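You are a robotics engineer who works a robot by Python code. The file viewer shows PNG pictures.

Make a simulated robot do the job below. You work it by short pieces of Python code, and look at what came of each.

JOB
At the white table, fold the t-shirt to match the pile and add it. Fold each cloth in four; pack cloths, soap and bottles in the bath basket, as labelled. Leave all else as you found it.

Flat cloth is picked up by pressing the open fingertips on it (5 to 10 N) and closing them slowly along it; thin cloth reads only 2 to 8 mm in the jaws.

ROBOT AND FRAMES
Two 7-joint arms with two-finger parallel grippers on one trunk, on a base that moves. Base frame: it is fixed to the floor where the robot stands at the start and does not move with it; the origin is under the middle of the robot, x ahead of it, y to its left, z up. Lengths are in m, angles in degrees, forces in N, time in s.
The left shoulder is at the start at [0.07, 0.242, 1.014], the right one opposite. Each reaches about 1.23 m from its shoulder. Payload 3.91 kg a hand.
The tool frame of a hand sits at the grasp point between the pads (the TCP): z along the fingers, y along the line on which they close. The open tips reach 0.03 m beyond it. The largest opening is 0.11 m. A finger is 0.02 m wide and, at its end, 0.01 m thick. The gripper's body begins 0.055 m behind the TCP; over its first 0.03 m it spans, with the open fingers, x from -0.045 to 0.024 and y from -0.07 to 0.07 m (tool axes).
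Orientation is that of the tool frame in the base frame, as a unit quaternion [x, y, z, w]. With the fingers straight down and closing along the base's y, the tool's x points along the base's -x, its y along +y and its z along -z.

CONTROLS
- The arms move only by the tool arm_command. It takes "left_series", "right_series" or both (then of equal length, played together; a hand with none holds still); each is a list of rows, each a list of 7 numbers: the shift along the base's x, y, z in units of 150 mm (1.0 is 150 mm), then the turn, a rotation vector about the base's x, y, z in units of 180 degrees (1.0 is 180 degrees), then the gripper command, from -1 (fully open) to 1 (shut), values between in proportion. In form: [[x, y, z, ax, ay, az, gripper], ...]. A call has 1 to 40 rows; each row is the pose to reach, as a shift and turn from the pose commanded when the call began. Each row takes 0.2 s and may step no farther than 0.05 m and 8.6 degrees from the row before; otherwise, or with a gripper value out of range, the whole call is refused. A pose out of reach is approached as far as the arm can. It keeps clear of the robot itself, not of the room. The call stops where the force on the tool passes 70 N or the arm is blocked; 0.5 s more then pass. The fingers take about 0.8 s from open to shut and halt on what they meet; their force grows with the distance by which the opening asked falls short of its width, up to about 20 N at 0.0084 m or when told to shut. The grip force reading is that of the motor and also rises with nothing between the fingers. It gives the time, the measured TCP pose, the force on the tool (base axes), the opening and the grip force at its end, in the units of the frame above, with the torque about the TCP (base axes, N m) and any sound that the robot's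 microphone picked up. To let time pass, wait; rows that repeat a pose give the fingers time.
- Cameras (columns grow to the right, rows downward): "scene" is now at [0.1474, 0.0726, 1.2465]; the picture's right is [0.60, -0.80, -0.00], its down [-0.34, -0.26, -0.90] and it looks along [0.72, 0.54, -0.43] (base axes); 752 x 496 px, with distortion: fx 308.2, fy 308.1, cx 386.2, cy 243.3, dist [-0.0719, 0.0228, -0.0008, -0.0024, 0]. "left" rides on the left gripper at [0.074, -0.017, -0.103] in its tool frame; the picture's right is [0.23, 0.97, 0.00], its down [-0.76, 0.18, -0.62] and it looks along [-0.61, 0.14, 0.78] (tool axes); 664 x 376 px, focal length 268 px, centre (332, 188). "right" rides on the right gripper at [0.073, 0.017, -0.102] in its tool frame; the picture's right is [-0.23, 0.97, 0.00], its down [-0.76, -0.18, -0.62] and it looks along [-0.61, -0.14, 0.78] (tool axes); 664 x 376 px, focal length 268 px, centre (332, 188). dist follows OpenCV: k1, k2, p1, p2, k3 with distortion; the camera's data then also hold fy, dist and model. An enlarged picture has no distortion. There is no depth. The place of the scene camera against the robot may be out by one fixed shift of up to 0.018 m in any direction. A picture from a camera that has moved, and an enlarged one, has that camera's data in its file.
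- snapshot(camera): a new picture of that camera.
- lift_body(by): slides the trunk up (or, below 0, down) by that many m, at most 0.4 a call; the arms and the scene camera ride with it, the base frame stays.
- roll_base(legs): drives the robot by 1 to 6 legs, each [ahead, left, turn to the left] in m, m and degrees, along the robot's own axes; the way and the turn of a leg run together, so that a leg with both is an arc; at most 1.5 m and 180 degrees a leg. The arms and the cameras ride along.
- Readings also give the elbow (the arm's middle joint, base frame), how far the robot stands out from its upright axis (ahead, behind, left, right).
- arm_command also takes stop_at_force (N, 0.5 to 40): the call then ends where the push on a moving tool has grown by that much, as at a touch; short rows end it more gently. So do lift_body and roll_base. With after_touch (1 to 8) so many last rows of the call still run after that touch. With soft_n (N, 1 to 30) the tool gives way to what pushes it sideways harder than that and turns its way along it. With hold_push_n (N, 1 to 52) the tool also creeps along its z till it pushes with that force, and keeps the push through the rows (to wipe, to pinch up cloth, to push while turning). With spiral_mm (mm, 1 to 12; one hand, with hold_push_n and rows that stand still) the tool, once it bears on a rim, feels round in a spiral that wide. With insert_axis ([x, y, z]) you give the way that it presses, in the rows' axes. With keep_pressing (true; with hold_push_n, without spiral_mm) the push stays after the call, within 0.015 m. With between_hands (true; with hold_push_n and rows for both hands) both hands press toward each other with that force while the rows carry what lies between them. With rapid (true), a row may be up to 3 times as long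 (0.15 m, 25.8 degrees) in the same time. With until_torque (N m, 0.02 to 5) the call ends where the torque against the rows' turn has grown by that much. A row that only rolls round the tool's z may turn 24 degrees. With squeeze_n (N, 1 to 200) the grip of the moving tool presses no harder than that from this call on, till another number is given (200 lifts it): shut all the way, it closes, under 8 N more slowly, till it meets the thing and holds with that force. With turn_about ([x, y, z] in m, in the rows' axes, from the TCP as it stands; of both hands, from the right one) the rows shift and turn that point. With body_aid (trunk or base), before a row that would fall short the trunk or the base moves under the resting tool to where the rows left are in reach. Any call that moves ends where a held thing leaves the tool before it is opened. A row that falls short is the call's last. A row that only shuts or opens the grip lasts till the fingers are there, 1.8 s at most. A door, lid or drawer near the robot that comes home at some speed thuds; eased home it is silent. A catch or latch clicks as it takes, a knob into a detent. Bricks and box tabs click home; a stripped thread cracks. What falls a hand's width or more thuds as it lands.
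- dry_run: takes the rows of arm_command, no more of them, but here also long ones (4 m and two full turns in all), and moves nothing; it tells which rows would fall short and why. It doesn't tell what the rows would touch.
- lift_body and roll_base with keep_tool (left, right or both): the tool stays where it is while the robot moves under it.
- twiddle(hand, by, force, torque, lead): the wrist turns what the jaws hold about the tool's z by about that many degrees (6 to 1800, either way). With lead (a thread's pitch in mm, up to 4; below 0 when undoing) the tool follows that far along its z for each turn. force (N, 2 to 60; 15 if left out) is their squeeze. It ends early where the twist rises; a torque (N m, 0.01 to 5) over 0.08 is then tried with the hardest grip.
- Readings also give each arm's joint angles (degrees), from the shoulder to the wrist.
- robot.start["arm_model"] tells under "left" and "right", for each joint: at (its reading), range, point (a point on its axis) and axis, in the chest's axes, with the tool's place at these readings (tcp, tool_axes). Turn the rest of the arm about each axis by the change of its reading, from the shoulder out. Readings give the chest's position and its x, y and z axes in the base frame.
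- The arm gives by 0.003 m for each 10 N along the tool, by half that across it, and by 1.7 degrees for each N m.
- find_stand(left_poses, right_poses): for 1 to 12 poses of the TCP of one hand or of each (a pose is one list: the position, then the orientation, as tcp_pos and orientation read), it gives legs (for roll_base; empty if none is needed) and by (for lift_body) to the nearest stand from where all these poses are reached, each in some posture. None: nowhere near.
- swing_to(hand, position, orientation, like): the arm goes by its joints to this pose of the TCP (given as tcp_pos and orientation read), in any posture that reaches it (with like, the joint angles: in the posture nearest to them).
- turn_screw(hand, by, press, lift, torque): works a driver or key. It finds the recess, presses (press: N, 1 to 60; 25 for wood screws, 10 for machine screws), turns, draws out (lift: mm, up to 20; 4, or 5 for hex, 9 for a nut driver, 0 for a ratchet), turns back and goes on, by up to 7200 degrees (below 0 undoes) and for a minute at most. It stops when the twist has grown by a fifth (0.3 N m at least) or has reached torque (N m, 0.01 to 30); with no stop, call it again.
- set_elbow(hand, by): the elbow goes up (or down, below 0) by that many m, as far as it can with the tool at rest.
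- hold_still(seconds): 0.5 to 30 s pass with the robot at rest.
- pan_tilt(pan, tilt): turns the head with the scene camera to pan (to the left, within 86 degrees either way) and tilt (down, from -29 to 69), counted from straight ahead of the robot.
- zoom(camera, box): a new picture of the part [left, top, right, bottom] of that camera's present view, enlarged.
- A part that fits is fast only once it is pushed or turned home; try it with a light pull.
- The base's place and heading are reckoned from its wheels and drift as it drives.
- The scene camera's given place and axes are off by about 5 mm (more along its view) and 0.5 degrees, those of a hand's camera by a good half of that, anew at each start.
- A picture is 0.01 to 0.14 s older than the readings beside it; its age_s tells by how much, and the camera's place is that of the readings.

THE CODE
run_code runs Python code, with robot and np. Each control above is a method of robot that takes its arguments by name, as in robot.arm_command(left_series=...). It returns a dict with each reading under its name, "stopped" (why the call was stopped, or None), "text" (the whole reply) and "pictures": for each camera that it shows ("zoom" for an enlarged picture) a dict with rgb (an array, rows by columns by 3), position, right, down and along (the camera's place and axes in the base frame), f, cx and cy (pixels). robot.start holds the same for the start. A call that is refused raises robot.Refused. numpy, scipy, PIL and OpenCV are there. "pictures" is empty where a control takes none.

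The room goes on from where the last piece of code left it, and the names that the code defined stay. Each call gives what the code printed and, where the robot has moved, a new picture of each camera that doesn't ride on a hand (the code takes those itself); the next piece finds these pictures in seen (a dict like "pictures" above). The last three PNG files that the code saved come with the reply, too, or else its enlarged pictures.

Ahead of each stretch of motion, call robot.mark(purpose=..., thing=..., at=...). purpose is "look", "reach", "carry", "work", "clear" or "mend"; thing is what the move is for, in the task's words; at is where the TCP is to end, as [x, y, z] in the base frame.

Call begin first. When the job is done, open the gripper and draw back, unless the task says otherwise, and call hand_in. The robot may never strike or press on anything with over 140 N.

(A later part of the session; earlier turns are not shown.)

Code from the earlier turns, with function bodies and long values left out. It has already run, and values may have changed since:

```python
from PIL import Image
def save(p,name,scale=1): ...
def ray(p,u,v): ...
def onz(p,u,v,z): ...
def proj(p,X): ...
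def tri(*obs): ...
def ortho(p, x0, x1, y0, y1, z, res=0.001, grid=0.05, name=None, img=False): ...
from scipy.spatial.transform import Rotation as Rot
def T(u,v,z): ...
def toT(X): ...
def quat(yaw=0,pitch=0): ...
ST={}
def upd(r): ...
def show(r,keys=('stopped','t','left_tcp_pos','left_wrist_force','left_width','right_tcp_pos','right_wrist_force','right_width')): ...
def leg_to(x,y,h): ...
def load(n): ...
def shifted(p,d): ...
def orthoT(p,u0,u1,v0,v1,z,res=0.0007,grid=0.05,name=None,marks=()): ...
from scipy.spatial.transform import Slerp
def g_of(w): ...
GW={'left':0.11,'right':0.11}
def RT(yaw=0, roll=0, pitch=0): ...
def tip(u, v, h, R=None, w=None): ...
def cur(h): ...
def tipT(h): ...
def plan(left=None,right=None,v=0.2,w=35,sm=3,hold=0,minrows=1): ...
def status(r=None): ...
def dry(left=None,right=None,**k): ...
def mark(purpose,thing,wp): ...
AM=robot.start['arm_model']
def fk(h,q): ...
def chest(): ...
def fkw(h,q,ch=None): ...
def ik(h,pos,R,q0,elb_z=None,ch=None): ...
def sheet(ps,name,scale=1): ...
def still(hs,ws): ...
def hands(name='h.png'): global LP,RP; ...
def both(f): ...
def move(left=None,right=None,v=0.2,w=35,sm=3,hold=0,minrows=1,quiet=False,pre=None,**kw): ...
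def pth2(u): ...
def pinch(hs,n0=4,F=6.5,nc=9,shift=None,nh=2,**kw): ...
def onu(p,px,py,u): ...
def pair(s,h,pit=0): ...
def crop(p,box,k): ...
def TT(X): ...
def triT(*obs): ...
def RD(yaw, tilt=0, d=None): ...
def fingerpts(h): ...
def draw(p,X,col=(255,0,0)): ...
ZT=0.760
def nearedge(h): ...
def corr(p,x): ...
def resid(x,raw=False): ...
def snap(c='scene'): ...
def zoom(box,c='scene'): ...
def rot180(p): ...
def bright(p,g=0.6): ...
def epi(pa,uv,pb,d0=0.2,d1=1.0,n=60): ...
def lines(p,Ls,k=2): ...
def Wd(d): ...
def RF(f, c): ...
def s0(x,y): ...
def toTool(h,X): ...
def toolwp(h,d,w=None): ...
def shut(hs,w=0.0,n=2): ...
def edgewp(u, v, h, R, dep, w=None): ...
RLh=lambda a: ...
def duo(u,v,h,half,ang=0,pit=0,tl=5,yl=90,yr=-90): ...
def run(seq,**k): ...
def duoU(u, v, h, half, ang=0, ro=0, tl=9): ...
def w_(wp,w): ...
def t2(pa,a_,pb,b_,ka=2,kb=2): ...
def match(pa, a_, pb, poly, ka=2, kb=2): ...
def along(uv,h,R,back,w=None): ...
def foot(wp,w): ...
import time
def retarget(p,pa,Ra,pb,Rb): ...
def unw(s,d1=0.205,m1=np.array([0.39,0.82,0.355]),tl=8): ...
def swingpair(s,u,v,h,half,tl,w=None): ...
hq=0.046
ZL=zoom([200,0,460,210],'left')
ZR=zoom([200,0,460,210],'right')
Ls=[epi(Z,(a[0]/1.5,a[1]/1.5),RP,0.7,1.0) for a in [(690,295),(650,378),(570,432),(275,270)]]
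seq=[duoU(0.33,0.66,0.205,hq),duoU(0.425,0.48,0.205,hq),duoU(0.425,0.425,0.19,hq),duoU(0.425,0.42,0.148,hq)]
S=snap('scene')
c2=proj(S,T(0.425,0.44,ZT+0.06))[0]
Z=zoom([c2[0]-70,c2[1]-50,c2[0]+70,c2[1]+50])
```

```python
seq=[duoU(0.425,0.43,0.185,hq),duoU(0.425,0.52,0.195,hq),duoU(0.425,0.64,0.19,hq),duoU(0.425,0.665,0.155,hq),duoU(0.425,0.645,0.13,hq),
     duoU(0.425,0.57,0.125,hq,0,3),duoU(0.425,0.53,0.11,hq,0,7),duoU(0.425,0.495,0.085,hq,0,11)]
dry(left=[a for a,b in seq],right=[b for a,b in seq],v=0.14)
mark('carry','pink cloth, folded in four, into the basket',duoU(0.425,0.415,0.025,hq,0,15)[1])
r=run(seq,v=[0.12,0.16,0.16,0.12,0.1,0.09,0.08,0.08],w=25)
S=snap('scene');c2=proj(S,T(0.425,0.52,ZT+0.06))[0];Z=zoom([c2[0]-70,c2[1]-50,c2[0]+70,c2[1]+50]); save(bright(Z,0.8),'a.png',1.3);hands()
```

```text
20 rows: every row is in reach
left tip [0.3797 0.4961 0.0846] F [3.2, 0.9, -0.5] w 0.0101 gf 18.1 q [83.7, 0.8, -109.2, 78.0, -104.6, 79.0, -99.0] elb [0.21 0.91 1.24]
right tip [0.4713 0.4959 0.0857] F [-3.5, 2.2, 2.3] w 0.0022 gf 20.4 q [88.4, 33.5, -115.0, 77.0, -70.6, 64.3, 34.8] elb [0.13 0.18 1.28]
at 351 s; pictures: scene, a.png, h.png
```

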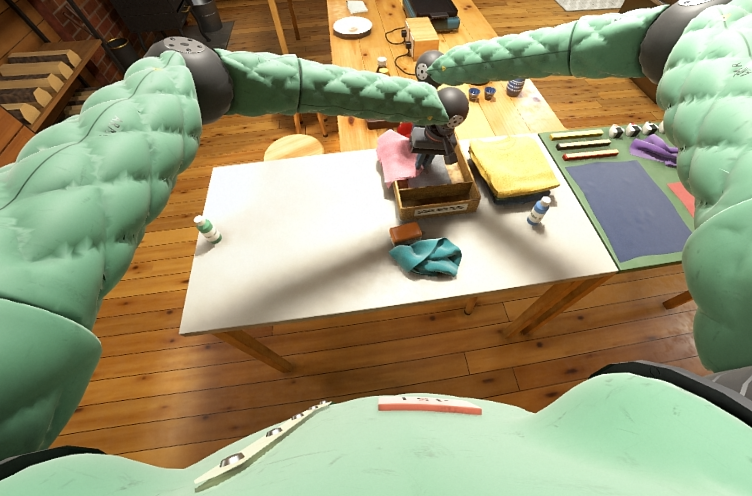

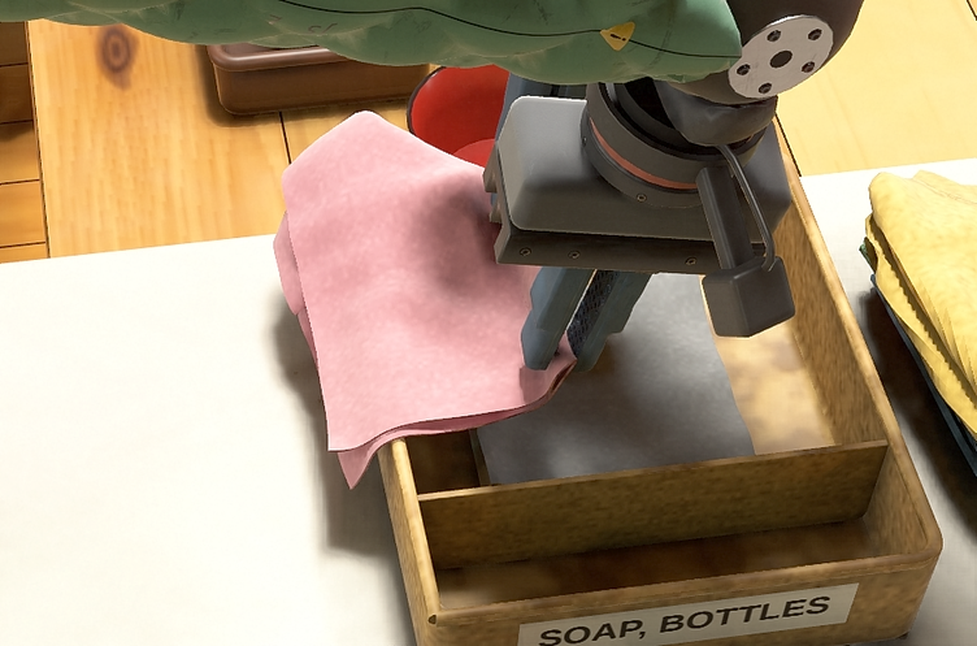

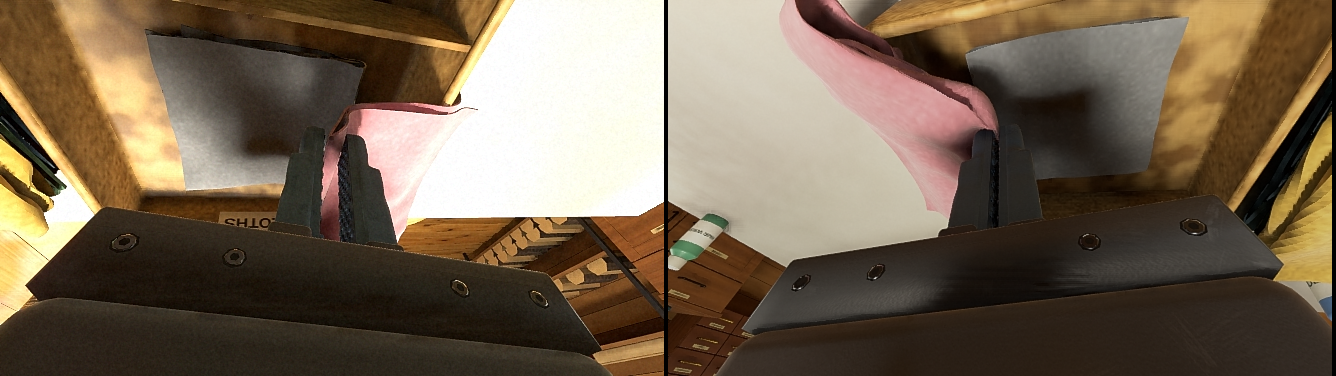

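```python
ZR=zoom([90,0,370,170],'right');save(bright(ZR,0.6),'b.png',2)
print('near corner top',t2(LP,(477,109),Z,(330,450),1,1.3))
Ls=[epi(Z,(a[0]/1.3,a[1]/1.3),ZR,0.75,1.1) for a in [(362,112),(283,180),(275,240),(292,312),(480,168)]]
Image.fromarray(lines(bright(ZR,0.6),Ls)).save('a.png')
```

```text
near corner top (array([0.3651, 0.6022, 0.0525]), [0.0011, 0.0011])
at 351 s; pictures: b.png, a.png
```

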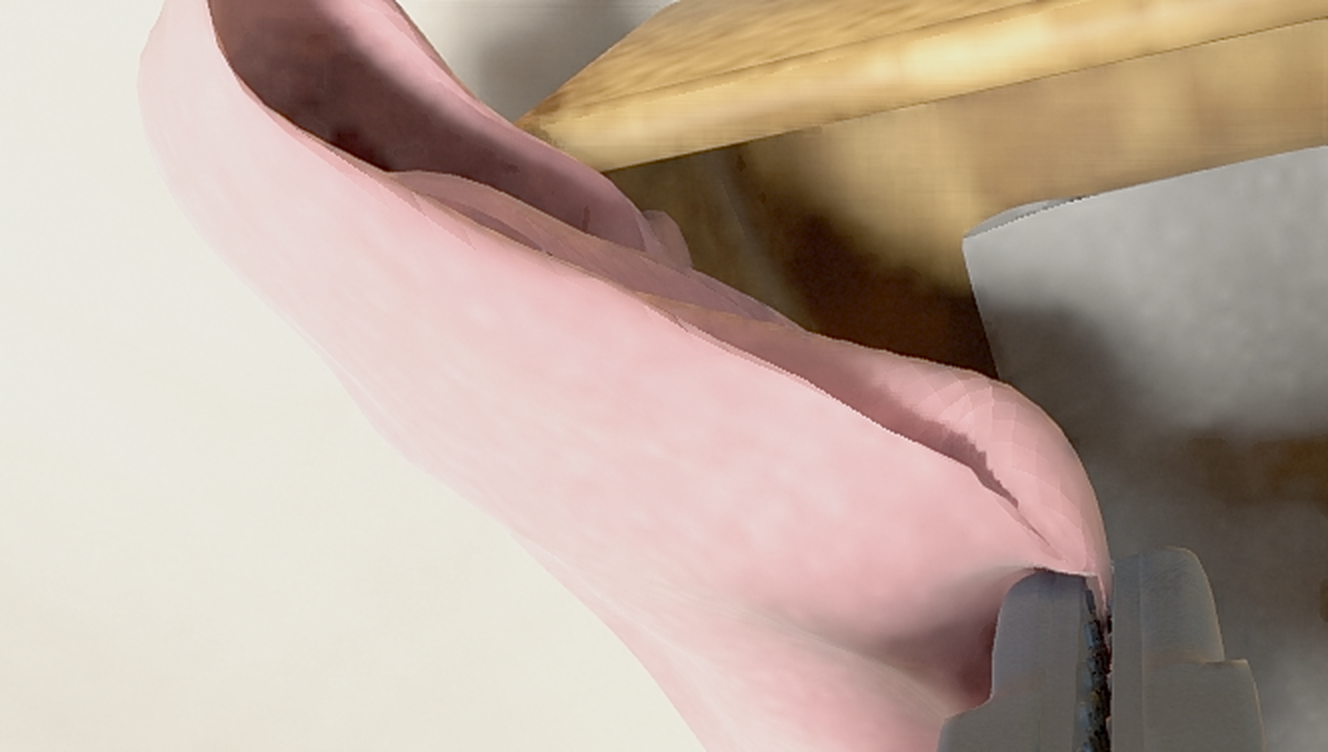

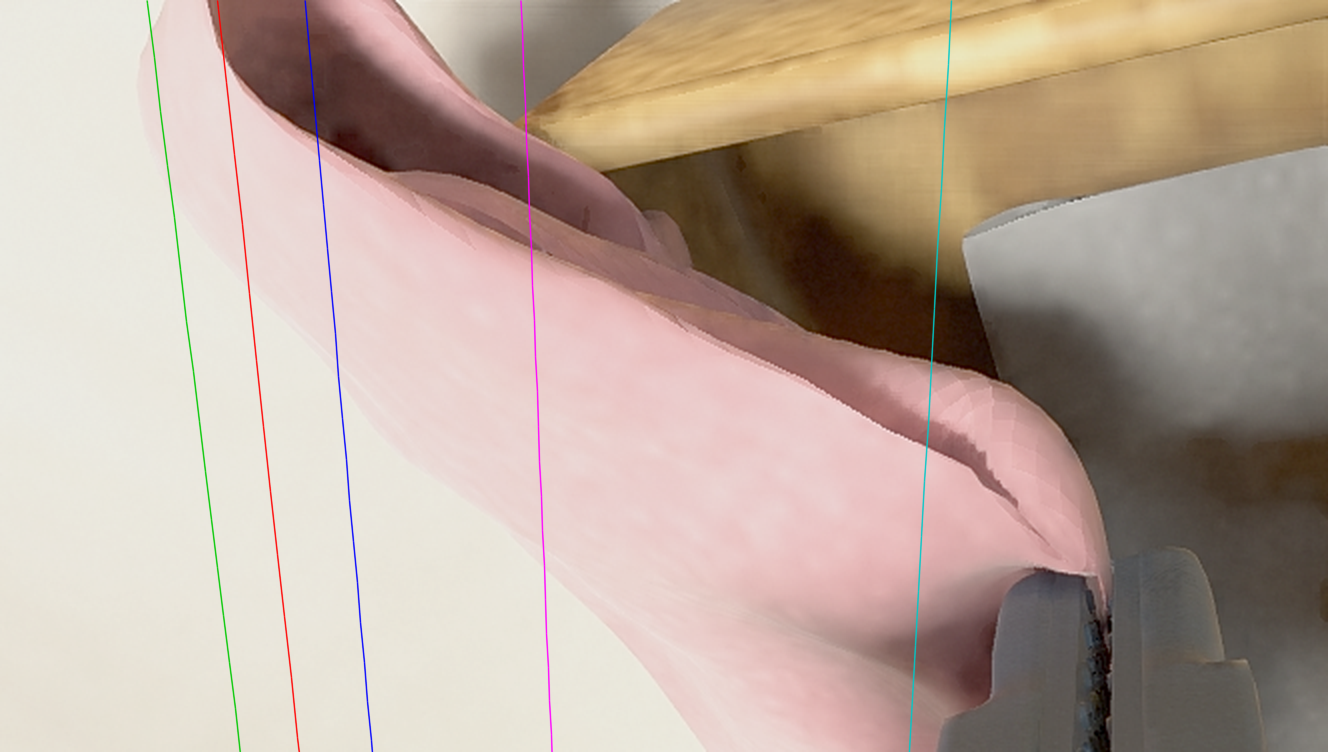

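```python
print(t2(ZR,(220,50),Z,(362,112),2,1.3),t2(ZR,(150,50),Z,(283,180),2,1.3),t2(ZR,(930,447),Z,(480,168),2,1.3))
ZR2=zoom([100,0,260,90],'right');save(bright(ZR2,0.55),'b.png',2)
Z2=zoom([365,120,425,195]);save(bright(Z2,1.2),'a.png',1.6)
```

```text
(array([0.5505, 0.5608, 0.0908]), [0.0001, 0.0001]) (array([0.5481, 0.6019, 0.0566]), [0.0001, 0.0001]) (array([0.5027, 0.5098, 0.0891]), [0.0002, 0.0002])
at 351 s; pictures: b.png, a.png
```

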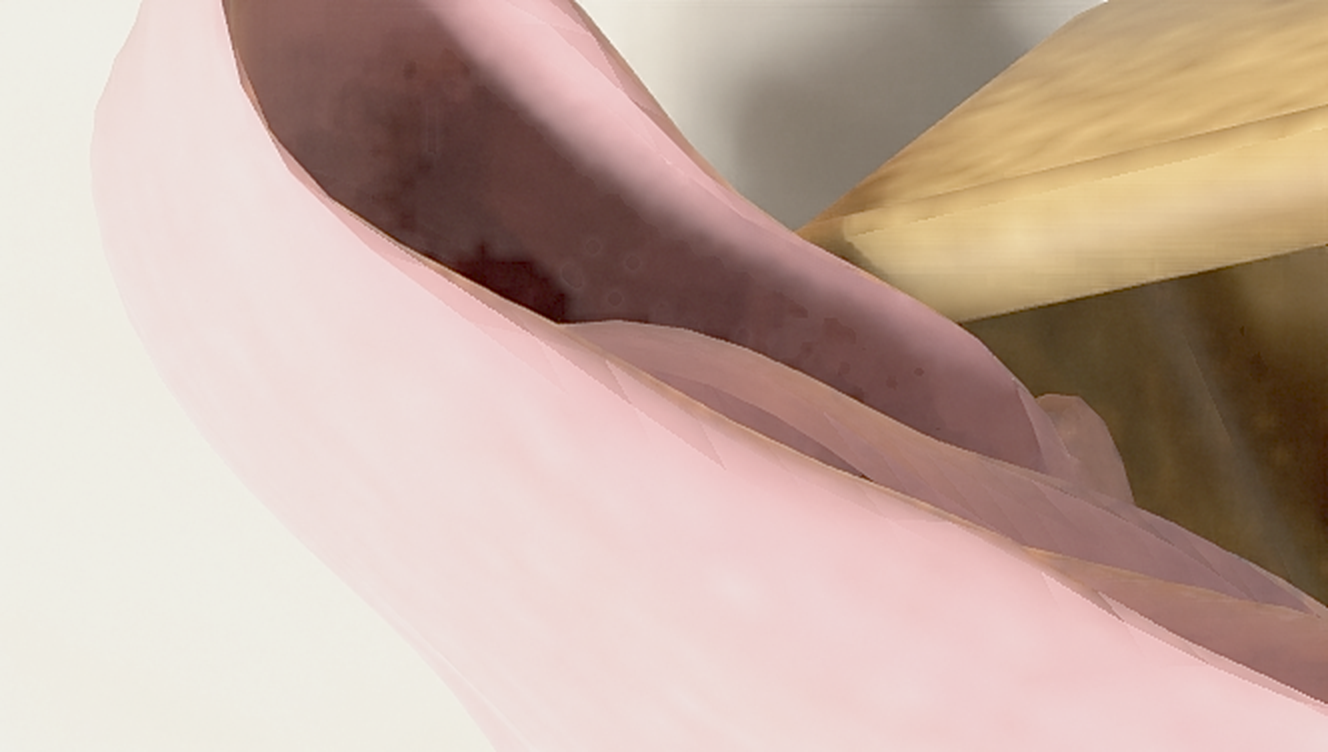

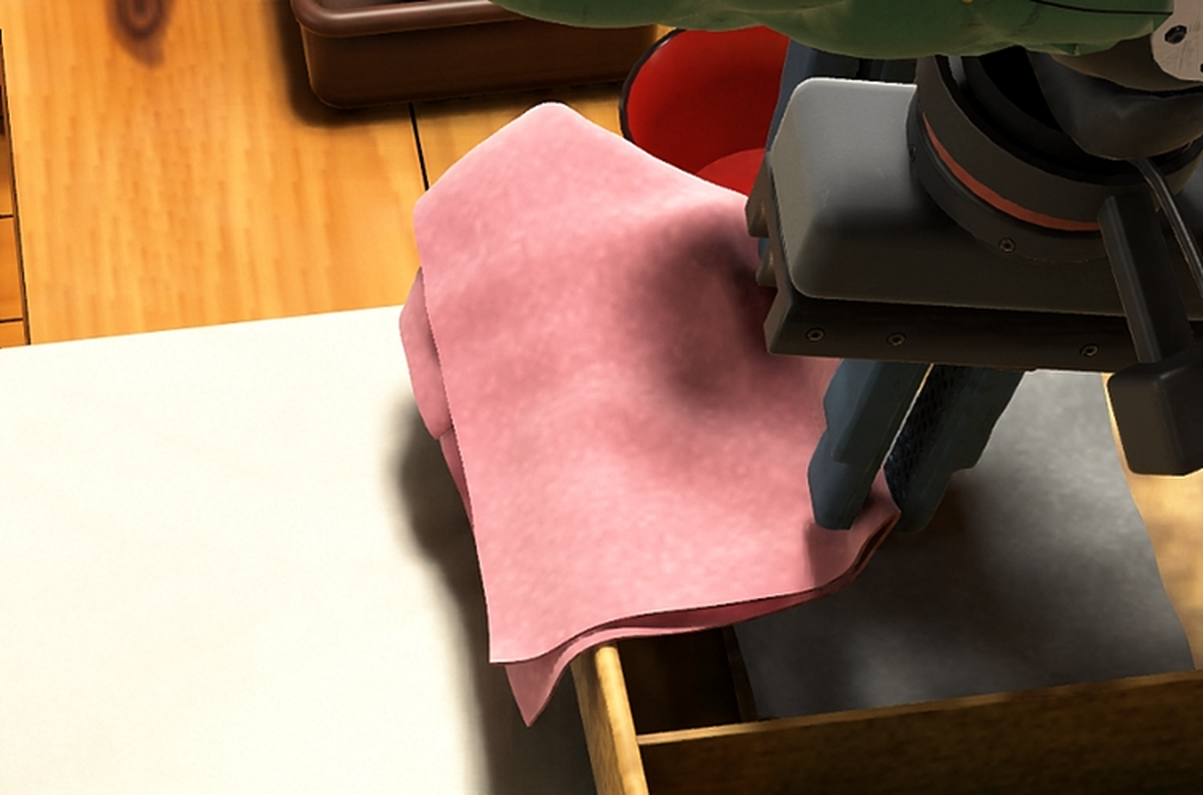

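```python
def rect(u0,u1,v0,v1,h,n=8):
    P=[(u0,v0),(u1,v0),(u1,v1),(u0,v1),(u0,v0)];out=[]
    for a,b in zip(P[:-1],P[1:]):
        for s in np.linspace(0,1,n): out.append(T(a[0]+(b[0]-a[0])*s,a[1]+(b[1]-a[1])*s,ZT+h))
    return np.array(out)
Ls=[rect(0.333,0.522,0.352,0.568,0.055),rect(0.36,0.495,0.49,0.61,0.065)]
Image.fromarray(lines(bright(RP,0.8),Ls)).save('a.png')
ZL=zoom([300,70,500,200],'left');save(bright(ZL,0.9),'b.png',2)
print(TT(np.array(RP['position'])), t2(RP,(262,210),Z2,(490,660),1,1.6))
S=snap('scene');Image.fromarray(lines(bright(Z,0.9),Ls)).save('c.png')
```

```text
[0.5636 0.4583 0.2005] (array([0.3672, 0.6012, 0.0514]), [0.002, 0.002])
at 351 s; pictures: a.png, b.png, c.png
```

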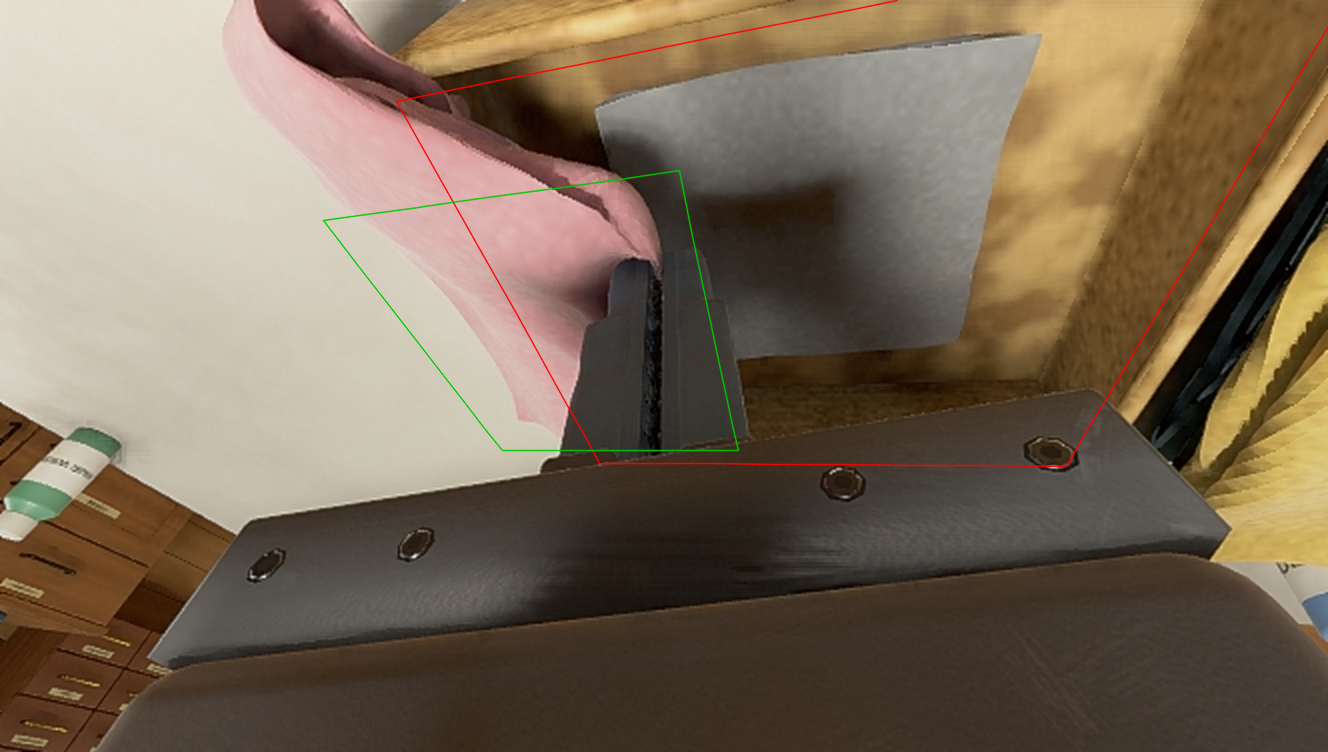

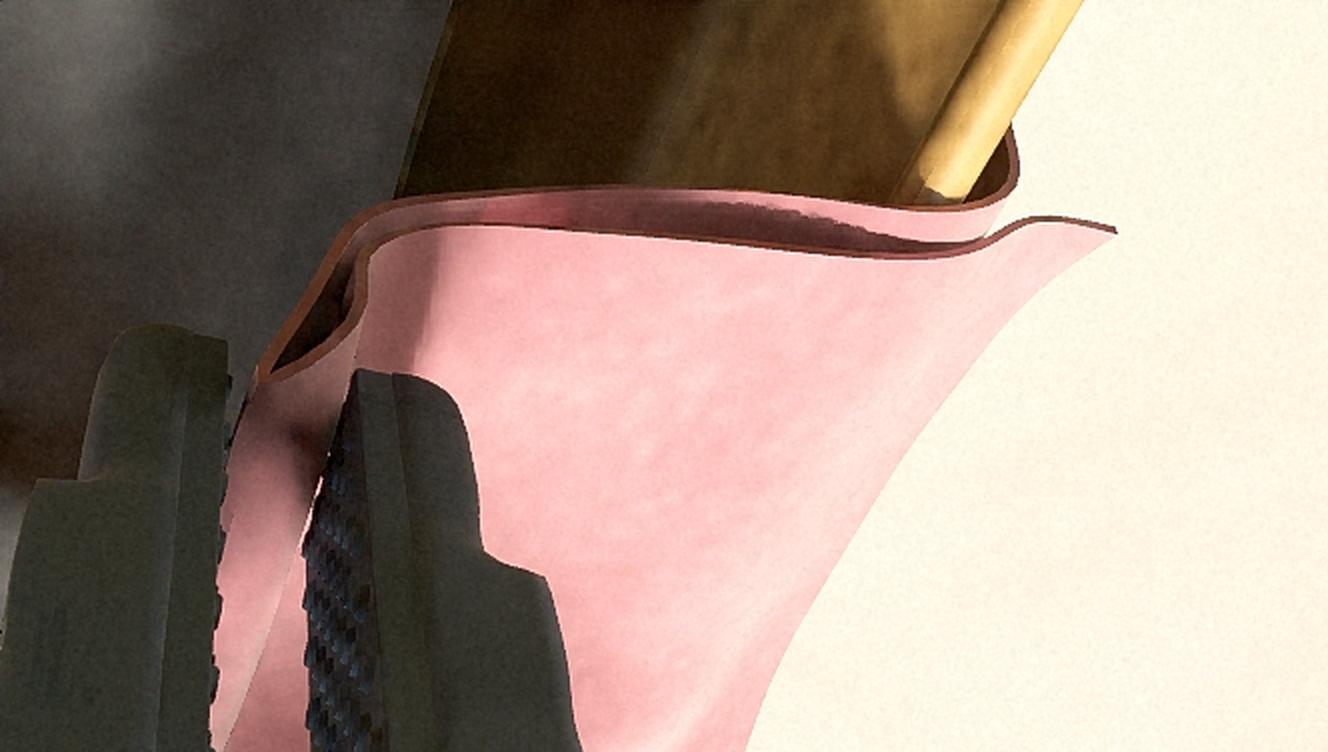

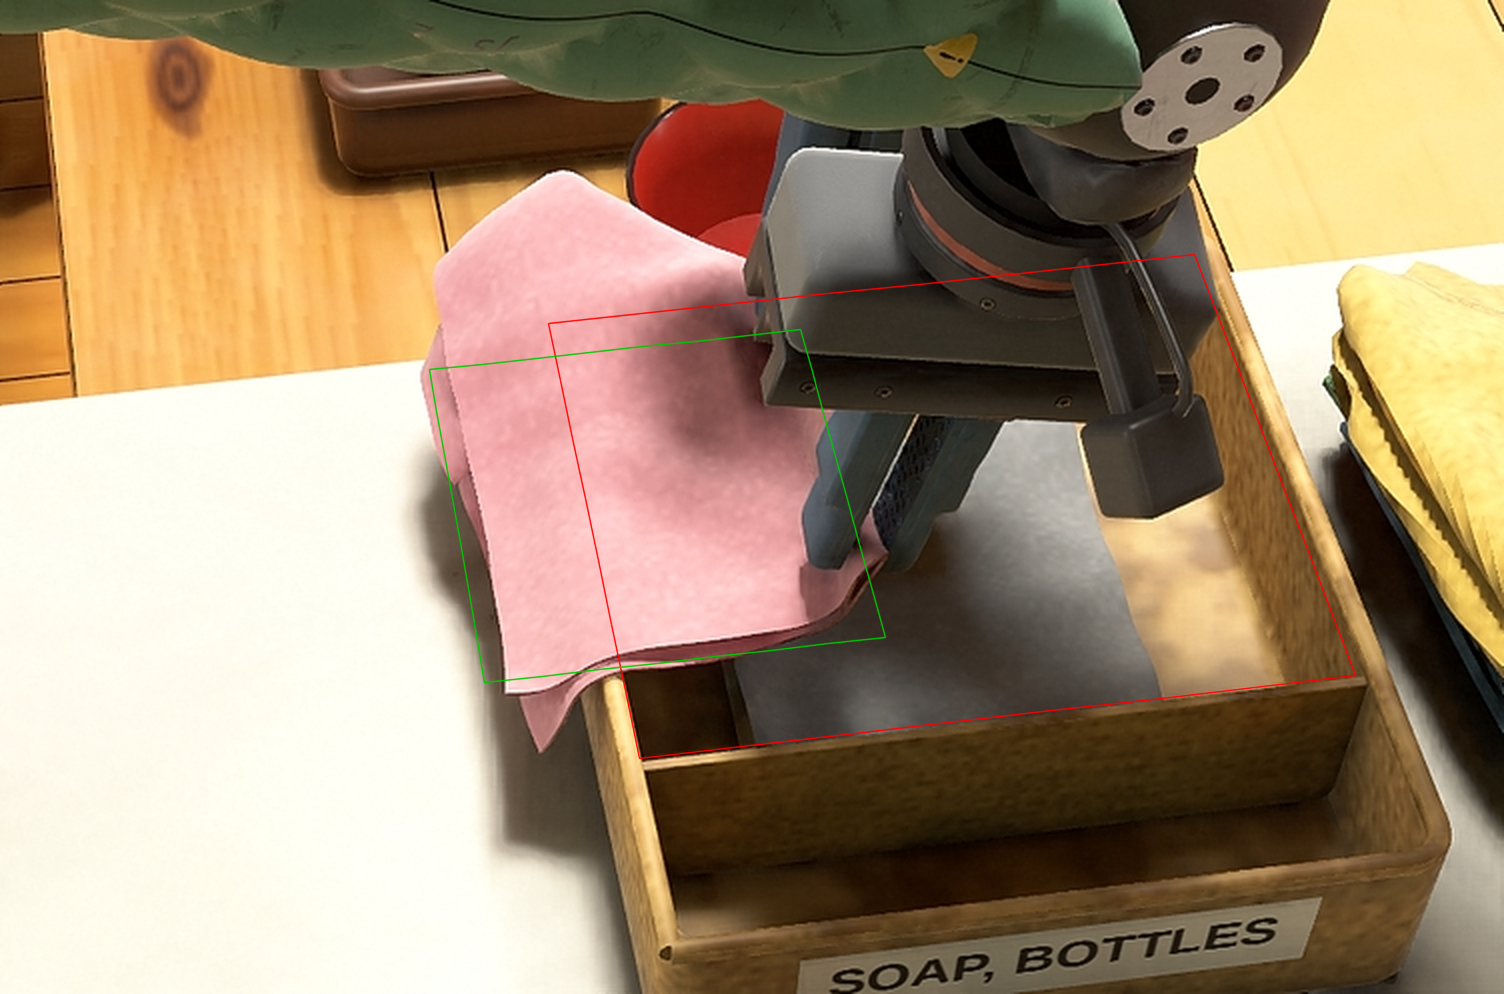

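```python
hq=0.045
seq=[duoU(0.42,0.535,0.17,hq,0,5),duoU(0.40,0.63,0.26,hq),duoU(0.33,0.82,0.28,hq)]
dry(left=[a for a,b in seq],right=[b for a,b in seq],v=0.14)
mark('mend','pink cloth, whose inner layer slipped',seq[-1][1])
r=run(seq,v=[0.12,0.15,0.15],w=25)
time.sleep(1.0)
S=snap('scene');c2=proj(S,T(0.33,0.82,ZT+0.17))[0];Z=zoom([c2[0]-80,c2[1]-60,c2[0]+80,c2[1]+60]); save(bright(Z,0.7),'a.png',1.5);hands()
```

```text
18 rows: every row is in reach
left tip [0.2849 0.8212 0.28  ] F [1.8, 0.2, -0.3] w 0.0101 gf 18.0 q [95.9, 44.0, -102.2, 120.0, -99.3, 78.7, -102.6] elb [0.08 1.29 1.34]
right tip [0.3762 0.8207 0.2798] F [-1.9, 1.5, 2.2] w 0.0022 gf 19.5 q [102.4, 11.0, -112.1, 85.0, -66.9, 74.6, 66.7] elb [0.19 0.38 1.41]
at 357 s; pictures: scene, a.png, h.png
```

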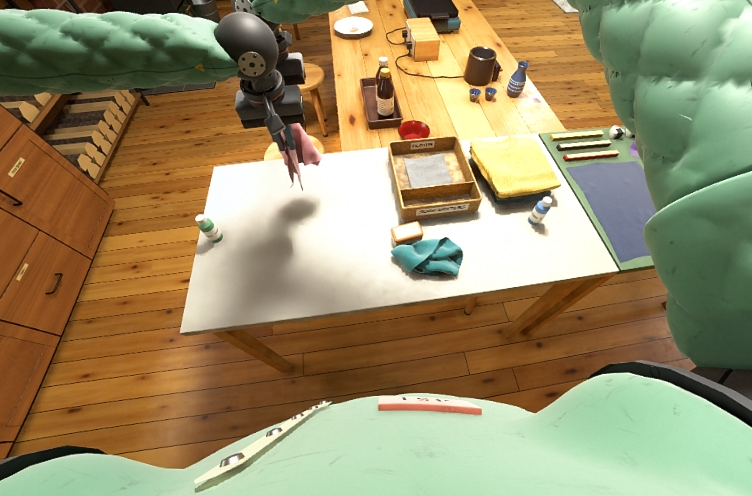

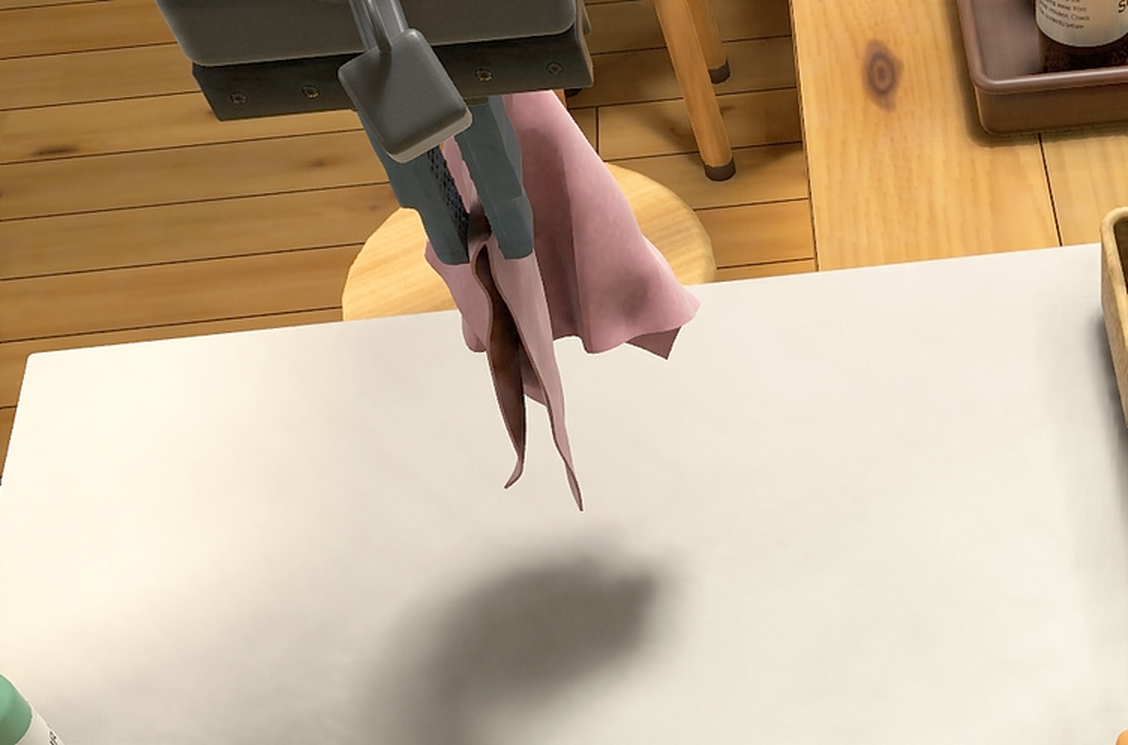

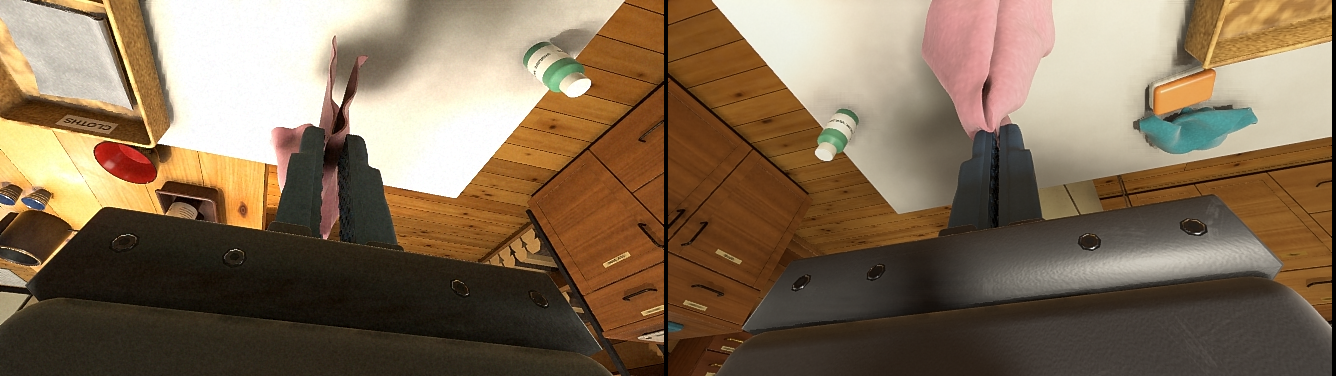

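```python
def RH(b,dn=5):
    b=np.radians(b);d=np.radians(dn)
    return RF((np.cos(b)*np.cos(d),np.sin(b)*np.cos(d),-np.sin(d)),(-np.sin(b),np.cos(b),0))
for sgn in (1,):
    print(RH(0).apply([1,0,0]))
def RH(b,dn=5):
    b=np.radians(b);d=np.radians(dn)
    f=(np.cos(b)*np.cos(d),np.sin(b)*np.cos(d),-np.sin(d))
    R=RF(f,(-np.sin(b),np.cos(b),0))
    if R.apply([1,0,0])[2]<0: R=RF(f,(np.sin(b),-np.cos(b),0))
    return R
q=np.array(ST['right_joint angles'])
print(AM['right']['range'])
for b in (0,30,60,90):
    for dn in (5,25):
        w=tip(0.27,0.80,0.2,RH(b,dn));print(b,dn,ik('right',w[0],w[1],q))
```

```text
[-0.08555445 -0.0166301  -0.9961947 ]
[[-66.0, 170.0], [-23.0, 147.0], [-147.0, 147.0], [2.0, 144.0], [-164.0, 164.0], [-115.0, 115.0], [-172.0, 172.0]]
0 5 (array([ 101.,   -8., -142.,  117., -164.,  108.,  149.]), 0.0, 0.0, array([0.2 , 0.54, 1.38]))
0 25 (array([  94.,    8., -125.,  120., -162.,   96.,  129.]), 0.0, 0.0, array([0.21, 0.4 , 1.32]))
30 5 (array([  -9.,  -14.,  -20.,  121., -164.,   37.,  -30.]), 0.0, 0.0, array([-0.37,  0.6 ,  0.79]))
30 25 (array([ 118.,   -8., -147.,  124., -164.,   67.,  148.]), 0.022, 10.0, array([0.16, 0.55, 1.53]))
60 5 (array([  32.,   35.,  -61.,  117., -157.,   15.,   21.]), 0.0, 0.0, array([-0.07,  0.17,  0.93]))
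60 25 (array([  61.,   39.,  -88.,  120., -159.,   30.,   46.]), 0.0, 0.0, array([0.06, 0.14, 1.1 ]))
90 5 (array([  85.,   33., -122.,  105., -132.,  -30.,   23.]), 0.0, 0.0, array([0.14, 0.18, 1.25]))
90 25 (array([ 100.,   27., -133.,  109., -128.,  -17.,   29.]), 0.0, 0.0, array([0.16, 0.23, 1.37]))
at 357 s; pictures: none, as the robot has not moved
```

```python
pr,Rr=cur('right');pL,RL=cur('left')
Rg=RH(128,10)
sl=Slerp([0,1],Rot.concatenate([Rr,Rg]));print(np.degrees((Rg*Rr.inv()).magnitude()))
Lw=[tip(0.283,0.821,0.28,RL),tip(0.26,0.83,0.30,RT(10)),tip(0.235,0.84,0.32,RT(45)),tip(0.21,0.84,0.33,RT(90)),tip(0.20,0.84,0.33,RT(128))]
Rw=[tip(0.385,0.818,0.305,Rr,0.02),tip(0.43,0.76,0.32,sl(0.15),0.025),tip(0.41,0.70,0.29,sl(0.45),0.03),tip(0.35,0.70,0.24,sl(0.75),0.03),tip(0.30,0.715,0.21,sl(1.0),0.03)]
q=np.array(ST['right_joint angles'])
for w in Rw:
    o=ik('right',w[0],w[1],q);q=o[0];print(o)
dry(left=Lw,right=Rw,v=0.14,w=36)
```

```text
143.41480613296065
(array([ 103.,   11., -111.,   83.,  -66.,   77.,   65.]), 0.0, 0.0, array([0.2 , 0.39, 1.42]))
(array([ 100.,   21., -106.,   86.,  -69.,   69.,   44.]), 0.0, 0.0, array([0.19, 0.29, 1.39]))
(array([ 85.,  36., -92.,  94., -65.,  55.,  -2.]), 0.0, 0.0, array([0.13, 0.16, 1.27]))
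(array([ 63.,  38., -75.,  92., -49.,  62., -54.]), 0.0, 0.0, array([0.08, 0.15, 1.12]))
(array([ 54.,  31., -67.,  84., -41.,  81., -90.]), 0.0, 0.0, array([0.07, 0.2 , 1.04]))
24 rows: every row is in reach
at 359 s; pictures: scene
```

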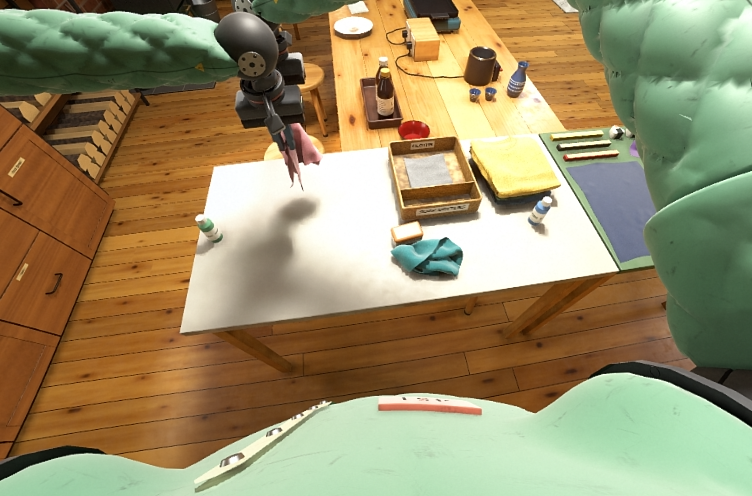

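```python
mark('mend','take a corner of the pink cloth again',Rw[-1])
r=move(left=Lw,right=Rw,v=0.14,w=36,pre={'left':0.0,'right':0.02})
time.sleep(1.5)
S=snap('scene');c2=proj(S,T(0.22,0.82,ZT+0.2))[0];Z=zoom([c2[0]-80,c2[1]-65,c2[0]+80,c2[1]+65]); save(bright(Z,0.7),'a.png',1.5);hands()
```

```text
left tip [0.1993 0.8396 0.3301] F [0.0, 0.0, -0.3] w 0.0029 gf 3.8 q [100.6, 48.2, -101.3, 127.3, -86.6, 83.2, 26.5] elb [0.05 1.32 1.37]
right tip [0.3    0.715  0.2101] F [1.8, 3.9, 0.0] w 0.0281 gf 0.0 q [54.9, 32.1, -68.6, 85.4, -39.1, 79.4, -90.0] elb [0.06 0.19 1.05]
at 367 s; pictures: scene, a.png, h.png
```

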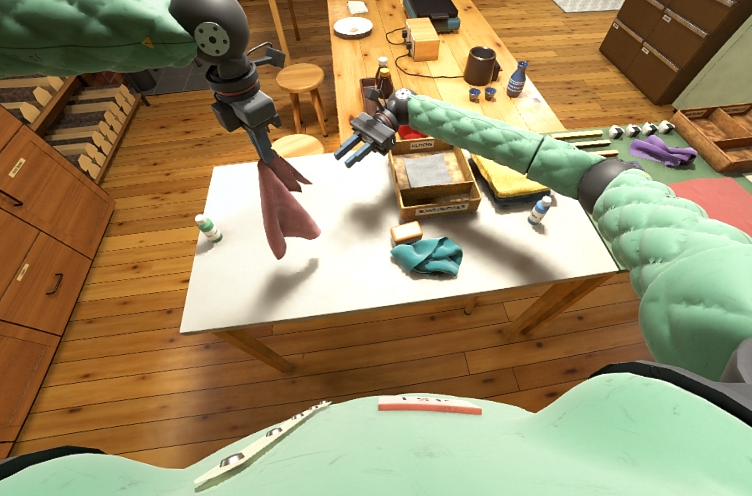

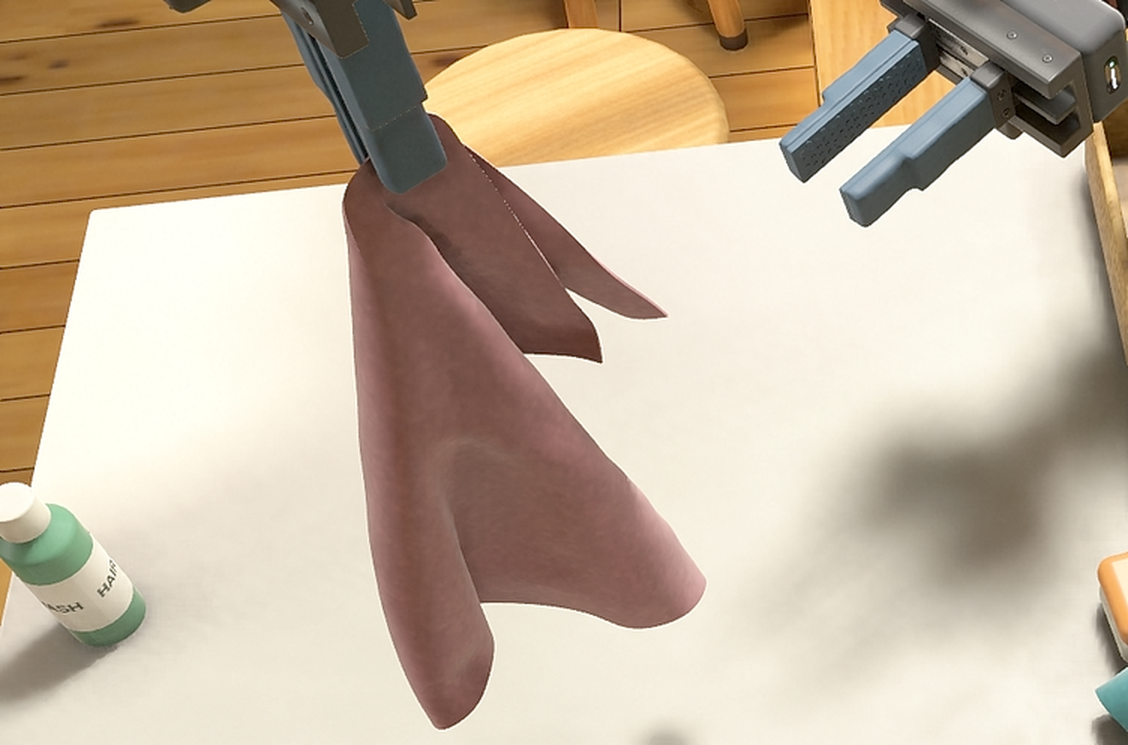

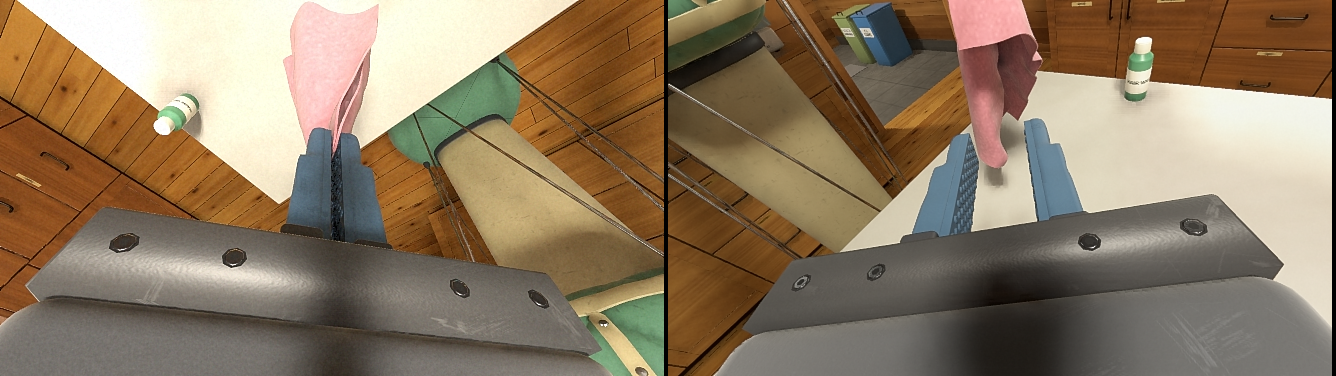

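```python
print(GW,g_of(0.0)); print(r['text'])
ZL=zoom([250,0,430,170],'left');ZR=zoom([250,0,430,170],'right');sheet([bright(ZL,1.3),bright(ZR,0.7)],'b.png')
Ls=[epi(Z,(a[0]/1.5,a[1]/1.5),LP,0.55,0.8) for a in [(601,362),(667,317),(705,585),(445,728)]]
Image.fromarray(lines(bright(LP,1.3),Ls)).save('a.png')
Image.fromarray(lines(bright(RP,0.8),Ls)).save('c.png')
```

```text
{'left': np.float64(0.0), 'right': np.float64(0.03)} 1.0
t: 364.4
left_tcp_pos: [0.59, 1.095, 1.1201]
left_orientation: [0.937, -0.349, -0.003, 0.002]
left_wrist_force: [0.0, 0.0, -0.3]
left_torque: [-0.05, 0.1, 0.0]
left_width: 0.0029
left_finger_force: 3.8
left_joint angles: [100.6, 48.2, -101.3, 127.3, -86.6, 83.2, 26.5]
left_elbow: [0.354, 1.535, 1.3749]
right_tcp_pos: [0.7345, 0.9723, 0.9752]
right_orientation: [0.272, 0.715, 0.228, -0.602]
right_wrist_force: [1.8, 3.9, 0.0]
right_torque: [-0.08, 0.05, 0.56]
right_width: 0.0281
right_finger_force: 0.0
right_joint angles: [54.9, 32.1, -68.6, 85.4, -39.1, 79.4, -90.0]
right_elbow: [0.579, 0.436, 1.047]
left joints allow a turn about the tool's z of: [190.0, -140.0]
right joints allow a turn about the tool's z of: [310.0, -90.0]
trunk travel left (down, up): [-0.756, 0.184]
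robot x, y, heading: [0.0267, 0.8406, 11.0]
stands out: [0.9, 0.27, 0.71, 0.6]
chest position: [0.0386, 0.8433, 1.3096]
chest axes: [[0.9823, 0.187, -0.0099], [-0.187, 0.9824, -0.0007], [0.0096, 0.0025, 1.0]]
head pan, tilt: [-7.9, 58.0]
at 368 s; pictures: b.png, a.png, c.png
```

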